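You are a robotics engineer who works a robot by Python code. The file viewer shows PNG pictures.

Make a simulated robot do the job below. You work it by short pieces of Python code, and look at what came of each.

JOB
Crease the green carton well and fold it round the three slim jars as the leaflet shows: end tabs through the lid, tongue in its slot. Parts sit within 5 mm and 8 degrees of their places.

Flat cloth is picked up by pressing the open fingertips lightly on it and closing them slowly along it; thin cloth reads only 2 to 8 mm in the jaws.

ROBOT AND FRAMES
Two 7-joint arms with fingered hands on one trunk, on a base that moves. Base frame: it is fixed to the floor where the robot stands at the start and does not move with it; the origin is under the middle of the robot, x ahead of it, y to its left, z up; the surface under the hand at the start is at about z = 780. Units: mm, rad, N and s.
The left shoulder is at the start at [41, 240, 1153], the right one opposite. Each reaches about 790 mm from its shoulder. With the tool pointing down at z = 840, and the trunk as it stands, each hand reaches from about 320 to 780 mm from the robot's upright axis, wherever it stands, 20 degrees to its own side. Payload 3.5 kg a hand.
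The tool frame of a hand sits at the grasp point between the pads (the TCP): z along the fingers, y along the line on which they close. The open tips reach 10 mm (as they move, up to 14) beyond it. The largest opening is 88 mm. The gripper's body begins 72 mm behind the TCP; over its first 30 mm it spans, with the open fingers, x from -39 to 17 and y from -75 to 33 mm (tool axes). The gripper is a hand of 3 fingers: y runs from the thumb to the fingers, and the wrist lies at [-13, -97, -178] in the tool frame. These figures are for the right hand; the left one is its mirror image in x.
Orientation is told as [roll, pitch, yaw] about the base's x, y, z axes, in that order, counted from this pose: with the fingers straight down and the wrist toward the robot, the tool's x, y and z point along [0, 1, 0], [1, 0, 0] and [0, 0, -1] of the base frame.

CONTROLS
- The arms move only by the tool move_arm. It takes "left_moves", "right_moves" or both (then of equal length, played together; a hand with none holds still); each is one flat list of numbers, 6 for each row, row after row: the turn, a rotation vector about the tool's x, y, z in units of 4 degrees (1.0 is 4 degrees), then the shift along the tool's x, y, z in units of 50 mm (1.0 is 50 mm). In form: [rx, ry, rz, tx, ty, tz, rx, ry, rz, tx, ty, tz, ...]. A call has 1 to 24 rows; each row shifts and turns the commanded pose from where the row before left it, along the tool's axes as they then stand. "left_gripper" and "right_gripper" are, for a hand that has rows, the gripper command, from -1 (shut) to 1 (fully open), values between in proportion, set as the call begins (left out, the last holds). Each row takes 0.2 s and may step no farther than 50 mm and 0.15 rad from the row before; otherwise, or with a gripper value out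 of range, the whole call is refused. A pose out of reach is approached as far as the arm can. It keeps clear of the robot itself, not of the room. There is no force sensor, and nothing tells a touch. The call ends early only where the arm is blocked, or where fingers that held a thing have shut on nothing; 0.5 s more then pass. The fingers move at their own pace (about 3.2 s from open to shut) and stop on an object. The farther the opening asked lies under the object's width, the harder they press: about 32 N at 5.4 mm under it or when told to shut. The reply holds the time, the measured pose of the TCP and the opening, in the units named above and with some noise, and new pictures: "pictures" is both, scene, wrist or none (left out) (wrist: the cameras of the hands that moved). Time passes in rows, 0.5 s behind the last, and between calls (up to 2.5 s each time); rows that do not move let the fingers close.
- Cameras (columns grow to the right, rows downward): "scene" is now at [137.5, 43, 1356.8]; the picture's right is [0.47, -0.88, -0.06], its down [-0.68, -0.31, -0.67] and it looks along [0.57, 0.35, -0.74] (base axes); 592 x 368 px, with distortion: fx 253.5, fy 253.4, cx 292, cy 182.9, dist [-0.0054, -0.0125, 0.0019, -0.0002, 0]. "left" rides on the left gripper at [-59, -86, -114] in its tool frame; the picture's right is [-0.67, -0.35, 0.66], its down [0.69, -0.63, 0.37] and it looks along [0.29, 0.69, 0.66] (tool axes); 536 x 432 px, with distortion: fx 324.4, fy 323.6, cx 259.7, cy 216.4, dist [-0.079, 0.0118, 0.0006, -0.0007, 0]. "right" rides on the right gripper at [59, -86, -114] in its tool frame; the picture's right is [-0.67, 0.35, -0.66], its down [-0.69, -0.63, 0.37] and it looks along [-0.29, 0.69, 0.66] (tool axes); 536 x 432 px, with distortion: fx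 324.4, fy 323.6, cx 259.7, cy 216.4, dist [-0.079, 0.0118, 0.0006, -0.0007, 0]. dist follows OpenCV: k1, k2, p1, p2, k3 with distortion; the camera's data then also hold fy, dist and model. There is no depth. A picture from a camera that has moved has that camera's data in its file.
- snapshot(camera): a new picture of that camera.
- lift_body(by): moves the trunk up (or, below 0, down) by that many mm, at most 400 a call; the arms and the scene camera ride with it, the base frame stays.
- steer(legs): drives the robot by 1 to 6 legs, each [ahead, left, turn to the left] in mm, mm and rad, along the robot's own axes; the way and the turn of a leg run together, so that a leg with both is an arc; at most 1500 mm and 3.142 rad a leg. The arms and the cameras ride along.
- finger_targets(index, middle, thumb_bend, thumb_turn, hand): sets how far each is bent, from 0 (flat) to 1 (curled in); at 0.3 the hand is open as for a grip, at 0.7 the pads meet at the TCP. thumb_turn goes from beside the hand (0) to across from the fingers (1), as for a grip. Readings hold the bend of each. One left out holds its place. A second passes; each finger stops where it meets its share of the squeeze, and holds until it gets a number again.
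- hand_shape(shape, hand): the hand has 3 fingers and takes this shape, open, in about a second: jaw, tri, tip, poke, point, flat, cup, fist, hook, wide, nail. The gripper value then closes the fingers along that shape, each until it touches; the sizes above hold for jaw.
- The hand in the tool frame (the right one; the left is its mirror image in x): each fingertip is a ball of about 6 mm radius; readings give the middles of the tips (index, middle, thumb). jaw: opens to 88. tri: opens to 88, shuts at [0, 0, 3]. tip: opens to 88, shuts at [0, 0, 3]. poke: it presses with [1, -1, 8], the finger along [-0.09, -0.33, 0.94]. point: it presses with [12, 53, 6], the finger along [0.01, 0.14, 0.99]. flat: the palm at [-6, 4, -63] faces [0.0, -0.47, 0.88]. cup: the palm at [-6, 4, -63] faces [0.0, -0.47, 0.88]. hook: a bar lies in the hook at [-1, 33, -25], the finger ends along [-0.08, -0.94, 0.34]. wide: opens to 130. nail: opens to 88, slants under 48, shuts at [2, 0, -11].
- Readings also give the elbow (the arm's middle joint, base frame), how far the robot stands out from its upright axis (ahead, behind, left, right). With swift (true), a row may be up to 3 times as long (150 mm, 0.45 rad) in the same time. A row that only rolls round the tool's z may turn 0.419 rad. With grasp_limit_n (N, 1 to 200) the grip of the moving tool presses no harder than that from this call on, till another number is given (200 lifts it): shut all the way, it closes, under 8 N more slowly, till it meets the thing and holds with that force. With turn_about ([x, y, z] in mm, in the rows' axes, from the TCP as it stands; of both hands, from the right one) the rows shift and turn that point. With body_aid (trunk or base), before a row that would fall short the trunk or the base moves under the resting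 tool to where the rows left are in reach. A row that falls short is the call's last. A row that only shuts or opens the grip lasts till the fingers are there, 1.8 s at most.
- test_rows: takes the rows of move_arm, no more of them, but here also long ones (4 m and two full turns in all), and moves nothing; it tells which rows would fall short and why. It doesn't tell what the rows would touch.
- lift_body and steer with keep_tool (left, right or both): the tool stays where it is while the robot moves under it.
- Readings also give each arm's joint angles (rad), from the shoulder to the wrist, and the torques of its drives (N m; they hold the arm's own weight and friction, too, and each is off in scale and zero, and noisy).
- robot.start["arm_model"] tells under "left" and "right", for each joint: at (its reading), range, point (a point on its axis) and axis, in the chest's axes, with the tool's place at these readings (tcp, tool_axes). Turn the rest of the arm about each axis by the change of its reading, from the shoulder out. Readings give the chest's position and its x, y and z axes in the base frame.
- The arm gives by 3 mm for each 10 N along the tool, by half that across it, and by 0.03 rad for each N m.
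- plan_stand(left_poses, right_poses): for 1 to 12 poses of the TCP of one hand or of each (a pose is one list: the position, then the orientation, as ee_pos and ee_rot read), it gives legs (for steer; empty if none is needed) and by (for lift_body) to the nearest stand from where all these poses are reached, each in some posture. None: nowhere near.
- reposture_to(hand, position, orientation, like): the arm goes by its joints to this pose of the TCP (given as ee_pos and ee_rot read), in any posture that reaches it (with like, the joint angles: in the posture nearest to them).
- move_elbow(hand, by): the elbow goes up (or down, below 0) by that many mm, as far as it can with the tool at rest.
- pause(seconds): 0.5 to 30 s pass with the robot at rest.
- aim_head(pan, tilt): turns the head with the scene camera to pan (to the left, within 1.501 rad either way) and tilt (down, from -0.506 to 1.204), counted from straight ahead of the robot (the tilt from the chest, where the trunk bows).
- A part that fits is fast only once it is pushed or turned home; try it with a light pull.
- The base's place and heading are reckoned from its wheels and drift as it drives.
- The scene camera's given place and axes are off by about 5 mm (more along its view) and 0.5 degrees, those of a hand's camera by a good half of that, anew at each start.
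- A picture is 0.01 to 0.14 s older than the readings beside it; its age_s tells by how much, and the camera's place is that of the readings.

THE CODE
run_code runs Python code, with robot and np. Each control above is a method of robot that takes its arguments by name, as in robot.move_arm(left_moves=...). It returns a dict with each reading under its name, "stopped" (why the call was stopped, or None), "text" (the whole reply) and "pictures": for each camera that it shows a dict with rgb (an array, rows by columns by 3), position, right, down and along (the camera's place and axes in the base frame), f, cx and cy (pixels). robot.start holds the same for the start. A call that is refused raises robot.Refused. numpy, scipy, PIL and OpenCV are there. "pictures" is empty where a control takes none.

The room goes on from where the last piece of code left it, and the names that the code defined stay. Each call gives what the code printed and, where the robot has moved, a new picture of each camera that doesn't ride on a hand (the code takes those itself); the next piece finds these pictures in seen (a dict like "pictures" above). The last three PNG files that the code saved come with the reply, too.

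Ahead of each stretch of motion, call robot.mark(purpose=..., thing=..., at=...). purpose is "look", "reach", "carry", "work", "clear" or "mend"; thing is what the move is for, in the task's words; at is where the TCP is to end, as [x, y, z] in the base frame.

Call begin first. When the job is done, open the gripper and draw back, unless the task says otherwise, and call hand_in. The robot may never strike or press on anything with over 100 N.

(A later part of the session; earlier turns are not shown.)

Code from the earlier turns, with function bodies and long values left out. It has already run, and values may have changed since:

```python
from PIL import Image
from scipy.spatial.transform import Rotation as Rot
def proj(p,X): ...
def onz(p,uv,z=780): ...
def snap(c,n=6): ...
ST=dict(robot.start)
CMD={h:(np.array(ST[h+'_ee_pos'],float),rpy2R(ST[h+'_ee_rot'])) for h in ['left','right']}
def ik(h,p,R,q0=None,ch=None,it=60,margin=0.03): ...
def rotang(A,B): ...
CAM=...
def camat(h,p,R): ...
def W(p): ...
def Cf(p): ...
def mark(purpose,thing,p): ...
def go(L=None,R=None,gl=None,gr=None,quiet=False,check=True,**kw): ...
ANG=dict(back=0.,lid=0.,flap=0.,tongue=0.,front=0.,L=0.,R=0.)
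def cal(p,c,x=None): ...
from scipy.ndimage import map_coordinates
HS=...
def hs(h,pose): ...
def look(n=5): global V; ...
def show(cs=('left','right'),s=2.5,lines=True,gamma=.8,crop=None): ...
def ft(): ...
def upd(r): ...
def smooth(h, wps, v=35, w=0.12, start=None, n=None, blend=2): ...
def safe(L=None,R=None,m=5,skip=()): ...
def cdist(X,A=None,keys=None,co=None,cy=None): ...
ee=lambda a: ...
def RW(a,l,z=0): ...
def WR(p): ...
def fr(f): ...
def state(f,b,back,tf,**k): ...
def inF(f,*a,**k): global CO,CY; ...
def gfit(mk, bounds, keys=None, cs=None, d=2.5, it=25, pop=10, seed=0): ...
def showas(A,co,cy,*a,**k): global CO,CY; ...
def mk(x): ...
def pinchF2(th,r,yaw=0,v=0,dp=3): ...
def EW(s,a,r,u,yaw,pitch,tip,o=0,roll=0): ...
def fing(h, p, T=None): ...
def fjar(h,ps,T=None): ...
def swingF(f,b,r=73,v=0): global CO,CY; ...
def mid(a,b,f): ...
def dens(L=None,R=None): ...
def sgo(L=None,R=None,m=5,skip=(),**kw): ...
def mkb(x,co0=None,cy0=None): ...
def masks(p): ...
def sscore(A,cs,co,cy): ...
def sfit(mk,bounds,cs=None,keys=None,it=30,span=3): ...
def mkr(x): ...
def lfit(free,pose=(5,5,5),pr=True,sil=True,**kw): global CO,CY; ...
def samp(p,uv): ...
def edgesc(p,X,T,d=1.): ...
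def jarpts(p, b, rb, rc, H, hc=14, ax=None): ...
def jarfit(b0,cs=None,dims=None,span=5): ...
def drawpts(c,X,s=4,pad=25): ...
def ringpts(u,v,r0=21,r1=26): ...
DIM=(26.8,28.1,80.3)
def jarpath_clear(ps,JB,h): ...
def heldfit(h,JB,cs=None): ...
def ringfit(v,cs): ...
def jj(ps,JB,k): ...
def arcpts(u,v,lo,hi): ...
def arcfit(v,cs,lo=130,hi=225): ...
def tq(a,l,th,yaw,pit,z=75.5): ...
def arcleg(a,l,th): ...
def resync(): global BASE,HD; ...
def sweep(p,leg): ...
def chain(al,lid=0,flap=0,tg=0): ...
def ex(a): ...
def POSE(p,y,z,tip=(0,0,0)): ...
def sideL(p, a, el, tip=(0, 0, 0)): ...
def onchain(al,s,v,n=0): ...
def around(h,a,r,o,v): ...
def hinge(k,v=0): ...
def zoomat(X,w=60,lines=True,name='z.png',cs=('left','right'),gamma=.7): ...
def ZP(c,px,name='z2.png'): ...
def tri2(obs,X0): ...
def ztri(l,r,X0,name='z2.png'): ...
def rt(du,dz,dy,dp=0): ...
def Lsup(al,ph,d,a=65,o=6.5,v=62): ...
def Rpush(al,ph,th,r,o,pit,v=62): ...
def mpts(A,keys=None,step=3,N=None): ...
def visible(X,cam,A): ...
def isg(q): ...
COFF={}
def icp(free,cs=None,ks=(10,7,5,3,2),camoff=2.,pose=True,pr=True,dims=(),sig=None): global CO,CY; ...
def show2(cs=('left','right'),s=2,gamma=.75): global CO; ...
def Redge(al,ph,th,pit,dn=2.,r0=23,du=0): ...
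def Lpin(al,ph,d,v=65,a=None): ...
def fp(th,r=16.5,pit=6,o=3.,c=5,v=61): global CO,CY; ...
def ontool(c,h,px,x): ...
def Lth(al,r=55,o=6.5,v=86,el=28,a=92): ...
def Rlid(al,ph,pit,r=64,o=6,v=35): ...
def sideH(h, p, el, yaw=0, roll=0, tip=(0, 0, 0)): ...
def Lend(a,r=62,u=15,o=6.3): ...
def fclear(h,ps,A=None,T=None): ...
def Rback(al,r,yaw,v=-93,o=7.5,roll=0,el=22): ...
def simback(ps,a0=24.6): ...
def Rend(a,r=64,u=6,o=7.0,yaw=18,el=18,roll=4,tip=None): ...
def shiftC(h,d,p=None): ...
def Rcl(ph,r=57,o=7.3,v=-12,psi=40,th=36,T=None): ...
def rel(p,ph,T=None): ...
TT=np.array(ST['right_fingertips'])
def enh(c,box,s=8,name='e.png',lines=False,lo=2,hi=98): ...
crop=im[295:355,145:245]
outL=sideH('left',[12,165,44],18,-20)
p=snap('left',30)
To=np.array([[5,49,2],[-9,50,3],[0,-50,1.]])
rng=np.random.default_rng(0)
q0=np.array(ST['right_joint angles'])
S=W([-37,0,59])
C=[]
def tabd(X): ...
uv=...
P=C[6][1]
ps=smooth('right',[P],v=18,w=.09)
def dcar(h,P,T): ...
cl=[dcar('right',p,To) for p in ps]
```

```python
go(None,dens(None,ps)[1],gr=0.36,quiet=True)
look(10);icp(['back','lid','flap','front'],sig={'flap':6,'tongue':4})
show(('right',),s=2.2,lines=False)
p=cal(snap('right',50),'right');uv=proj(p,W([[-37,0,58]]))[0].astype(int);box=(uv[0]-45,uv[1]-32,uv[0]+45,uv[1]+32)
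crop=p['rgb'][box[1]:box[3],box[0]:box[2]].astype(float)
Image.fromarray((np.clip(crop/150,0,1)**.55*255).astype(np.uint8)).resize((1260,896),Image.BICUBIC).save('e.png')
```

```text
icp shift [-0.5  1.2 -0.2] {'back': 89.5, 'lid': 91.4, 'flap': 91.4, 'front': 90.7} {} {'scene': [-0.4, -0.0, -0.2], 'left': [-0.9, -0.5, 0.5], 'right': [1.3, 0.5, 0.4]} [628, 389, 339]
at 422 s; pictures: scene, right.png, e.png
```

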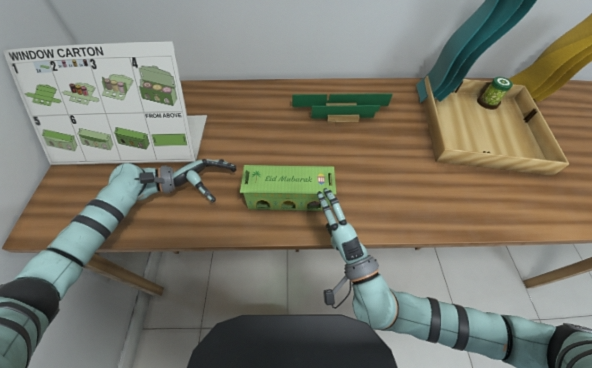

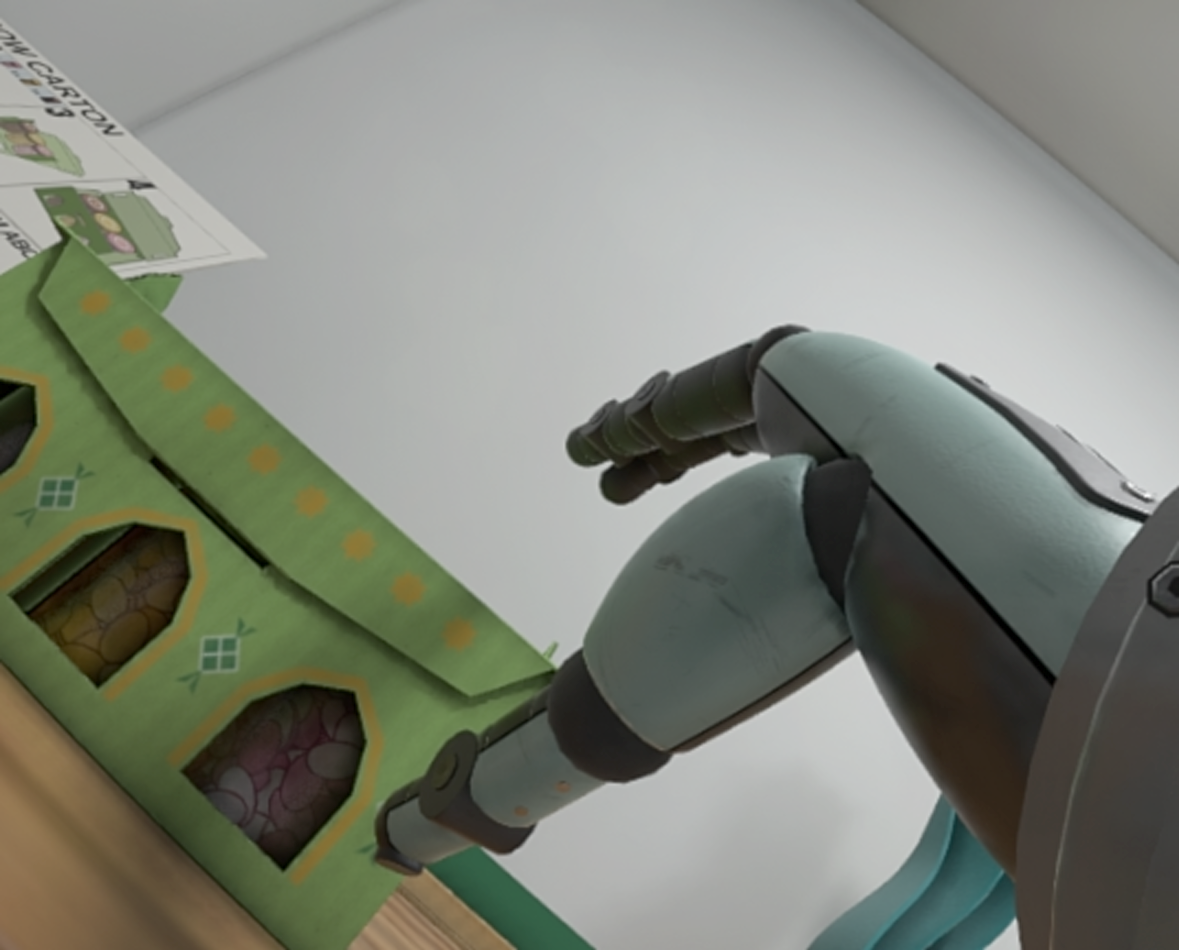

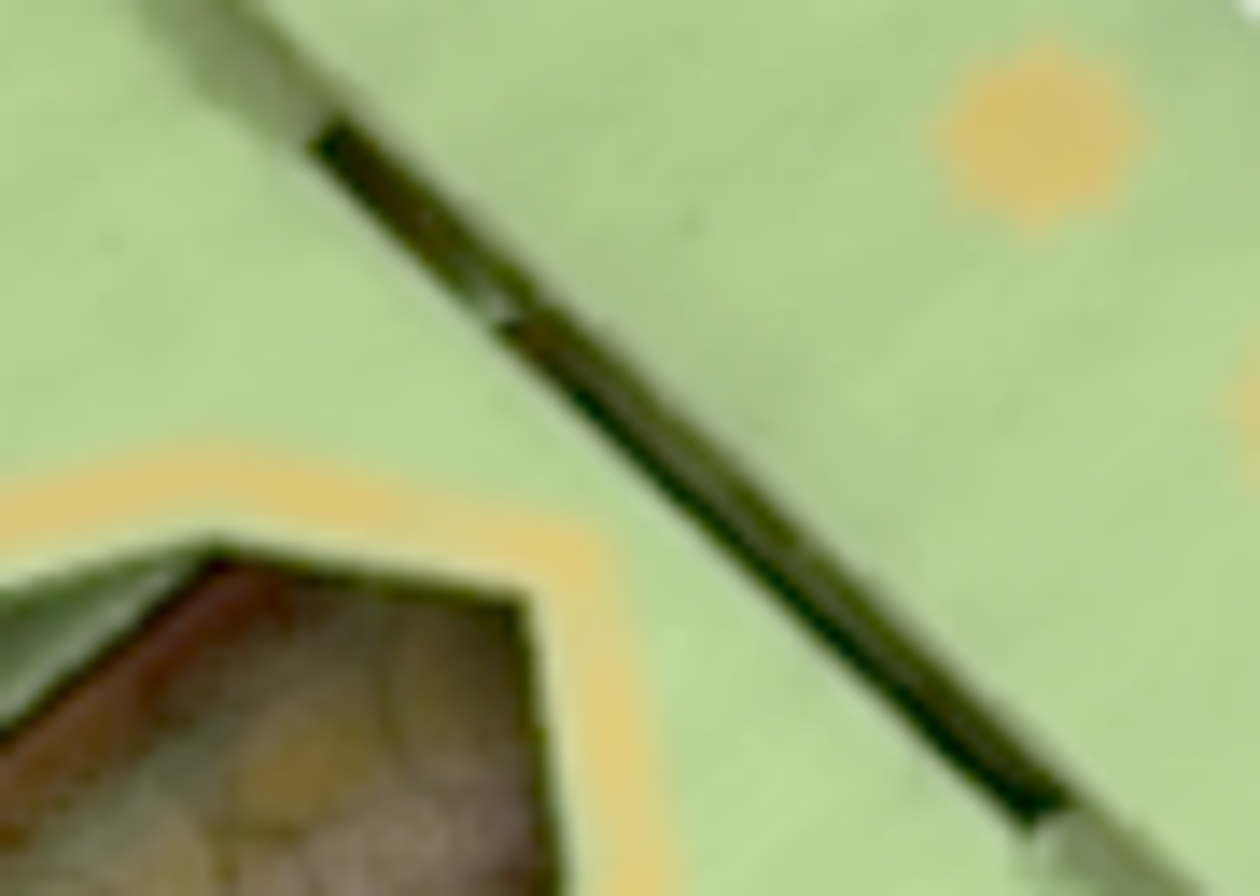

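```python
print(Cf(p['position']))
def rect(p,vs,zs,u=-36.):
    Vv,Z=np.meshgrid(vs,zs);X=np.c_[np.full(Vv.size,u),Vv.ravel(),Z.ravel()]+COFF['right'];uv=proj(p,W(X))
    return np.stack([map_coordinates(p['rgb'][...,k].astype(float),[uv[:,1],uv[:,0]],order=3,mode='nearest') for k in range(3)],-1).reshape(len(zs),len(vs),3)
vs=np.arange(32,-32,-.05);zs=np.arange(66,53,-.025);im=rect(p,vs,zs)
Image.fromarray((np.clip(im/130,0,1)**.55*255).astype(np.uint8)).save('e.png')
for a,b in((21,18),(17,14),(12,9.5),(6,0),(0,-8),(-8,-16),(-19,-21.5),(-24,-26)):
    m=(vs<=a)&(vs>=b);print((a,b),im[80:400:16][:,m,1].mean(1).round().astype(int))
print(zs[80:400:16].round(1))
im2=rect(p,np.arange(105,-105,-.16),np.arange(100,-3,-.16));Image.fromarray((np.clip(im2/150,0,1)**.6*255).astype(np.uint8)).save('z.png')
cam=Cf(p['position'])-COFF['right']
for v0 in (62,0,-62):
    d=np.array([4,v0])-cam[:2];a=np.arctan2(d[1],d[0]);s=np.arcsin(DIM[0]/np.linalg.norm(d))
    print(v0,[round((105-(cam[1]+(-36-cam[0])*np.tan(a+k*s)))/.16) for k in(1,-1)])
print(DIM)
```

```text
[-224.702  -86.021   40.302]
(21, 18) [98 97 97 96 96 96 95 92 80 64 43 20  7  4  4  5 24 60 85 92]
(17, 14) [94 94 93 92 91 91 91 89 78 59 36 17 11 10  8  9 25 59 85 93]
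(12, 9.5) [96 95 94 93 92 90 90 87 76 55 33 18 16 24 33 34 43 70 91 97]
(6, 0) [ 94  93  92  91  90  89  89  84  70  50  30  19  18  16   8   6  30  69  95 101]
(0, -8) [ 97  96  95  94  92  91  91  87  72  49  28  19  19  18  10   8  31  72  99 104]
(-8, -16) [102 101 101 100  99  98  98  93  76  53  30  16  15  13   6   7  33  71  98 102]
(-19, -21.5) [105 105 104 104 105 104 105  98  79  58  32  13   8   6   2   8  36  75 100 104]
(-24, -26) [105 106 105 105 104 104 104  98  83  63  48  44  47  49  50  54  63  72  81  90]
[64.  63.6 63.2 62.8 62.4 62.  61.6 61.2 60.8 60.4 60.  59.6 59.2 58.8 58.4 58.  57.6 57.2 56.8 56.4]
62 [253, 586]
0 [595, 893]
-62 [929, 1209]
(26.8, 28.1, 80.3)
at 422 s; pictures: e.png, z.png
```

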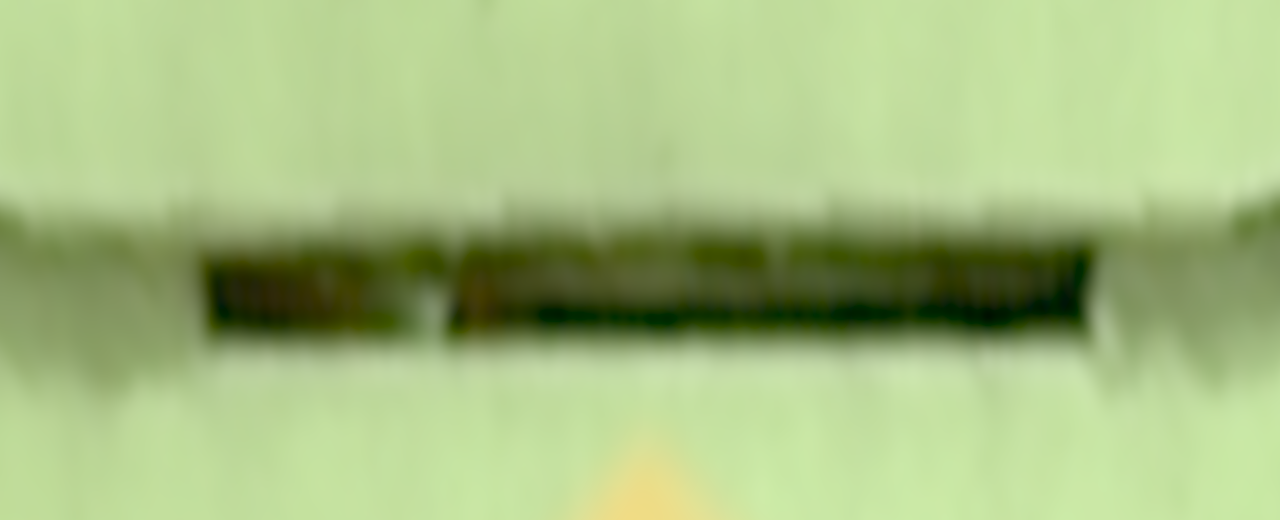

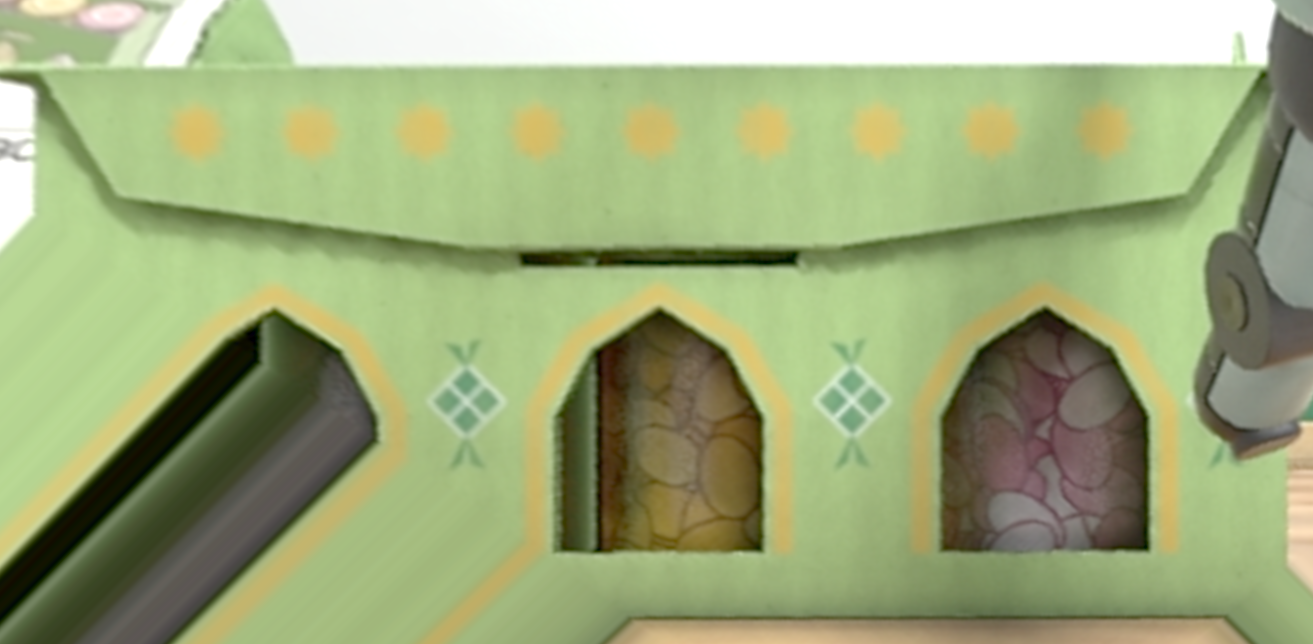

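```python
eR=shiftC('right',[-35,-75,35]);eL=shiftC('left',[-45,40,40])
Rs=smooth('right',[eR],n=5);Ls=smooth('left',[eL],n=5)
print([dcar('right',q,To) for q in Rs],safe(Ls,None),dcar('left',eL,None))
mark('clear','green carton',eR[0])
go(Ls,Rs,quiet=True)
upd(robot.pause(seconds=3))
look(12);icp(['back','lid','flap','front','L','R'],sig={'flap':6,'tongue':4,'L':4,'R':4})
show(('scene','left','right'),s=2.2,lines=False)
print(ST['left_opening'],ST['right_opening'])
```

```text
[(48, 36), (59, 45), (73, 54), (89, 63), (98, 67)] {'ltable': 38} (68, 67)
icp shift [-0.6 -1.2  0.3] {'back': 89.6, 'lid': 91.4, 'flap': 86.8, 'front': 88.7, 'L': 85.3, 'R': 90.5} {} {'scene': [0.5, 0.7, 0.3], 'left': [0.4, -0.4, 1.1], 'right': [-0.9, -0.3, 1.8]} [637, 692, 293]
86.2 83.1
at 426 s; pictures: scene, scene.png, left.png, right.png
```

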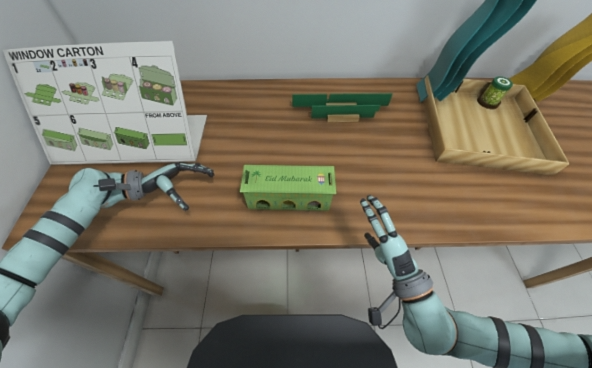

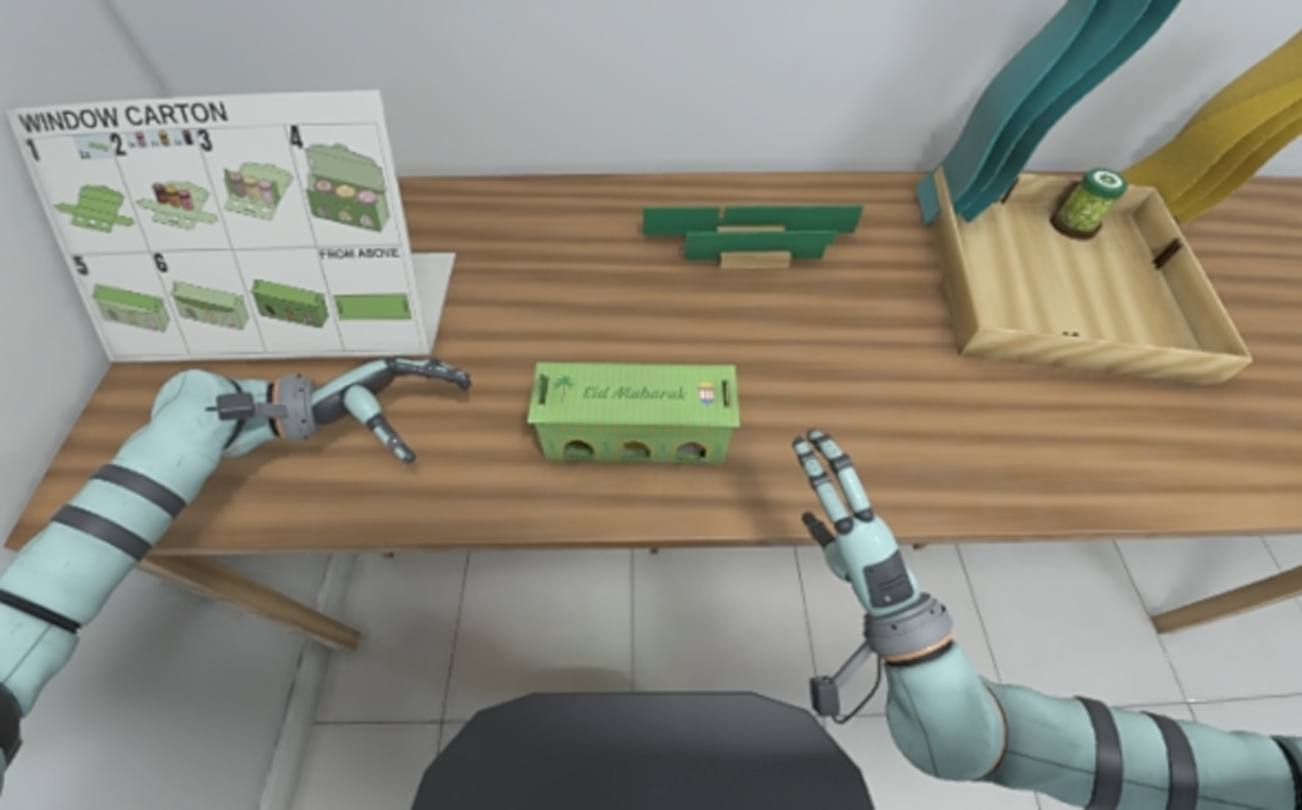

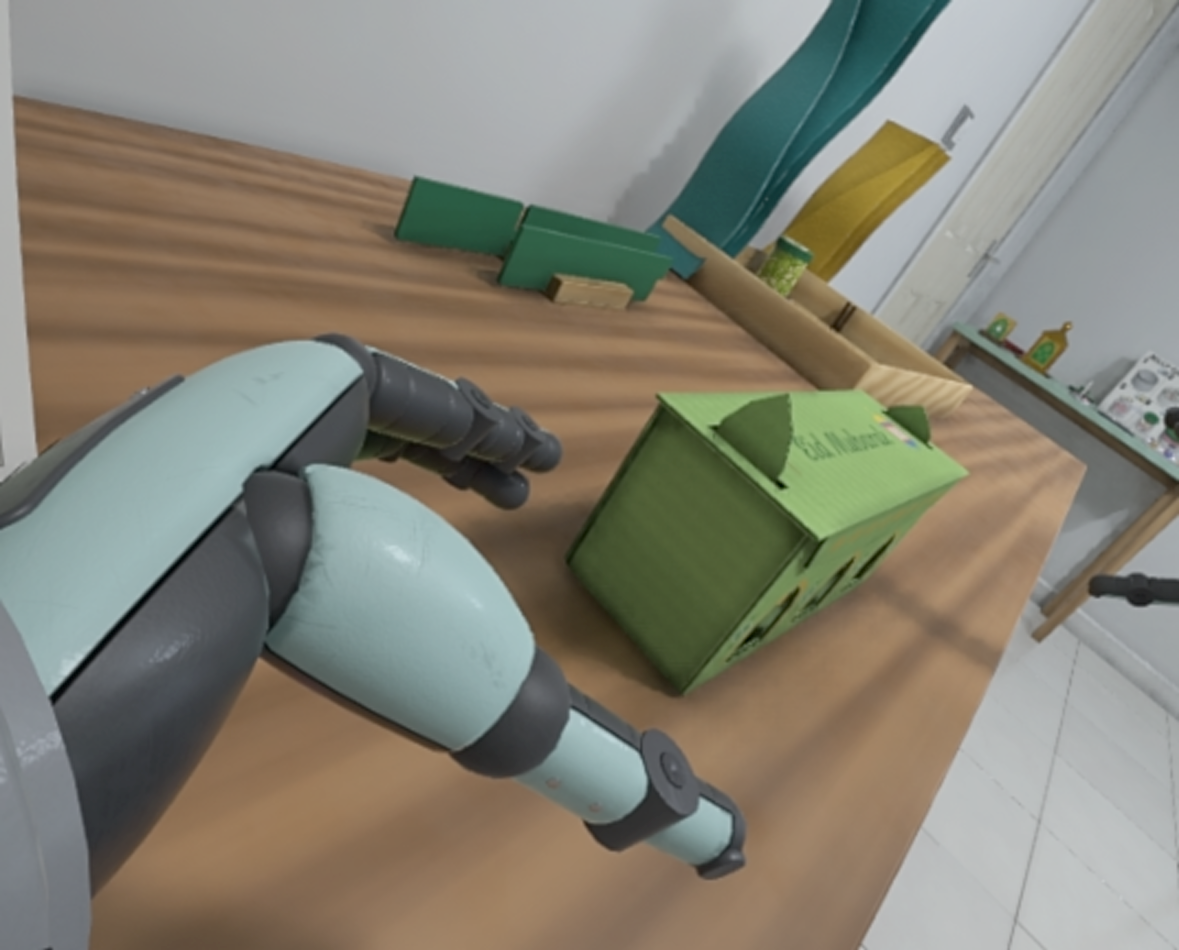

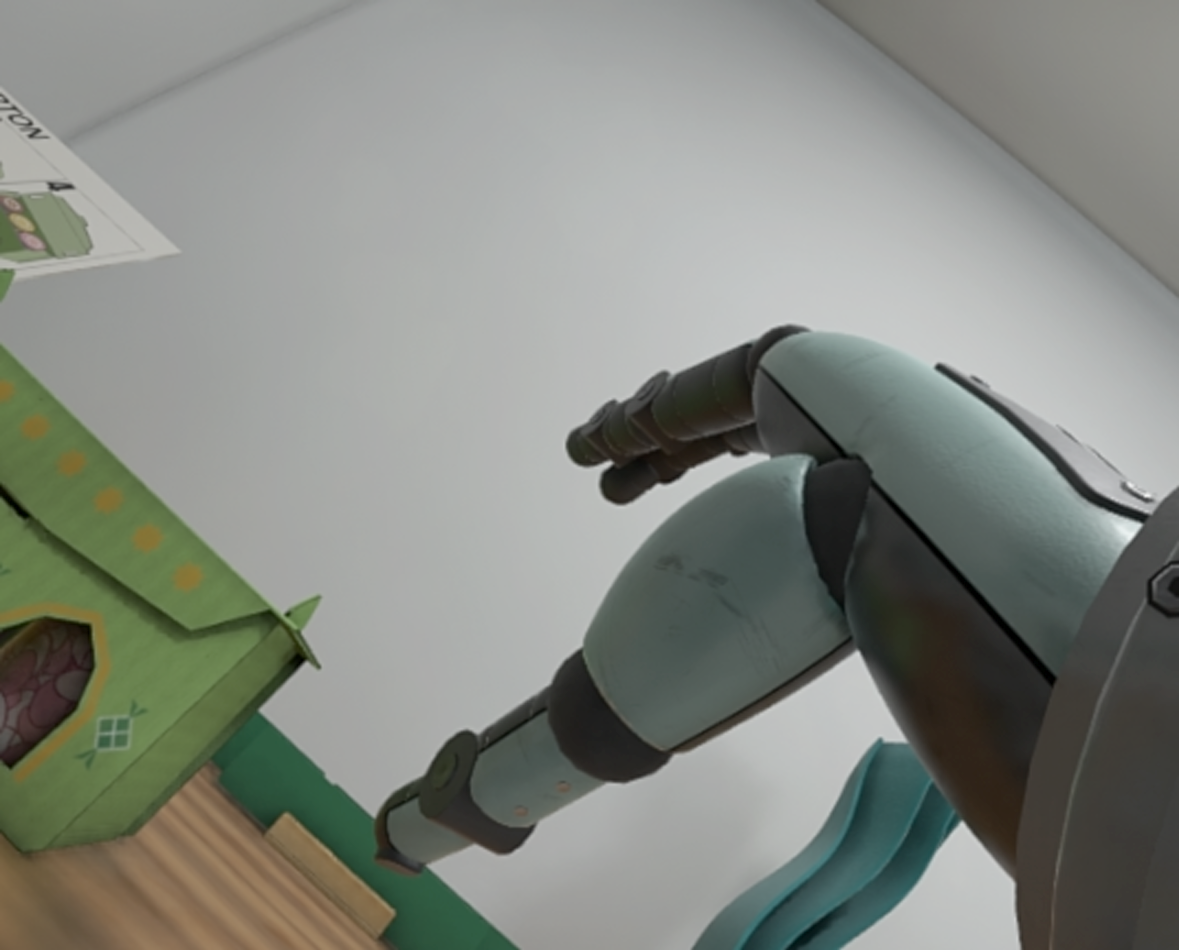

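Request:
hand_in()

```text
Handed in.
```

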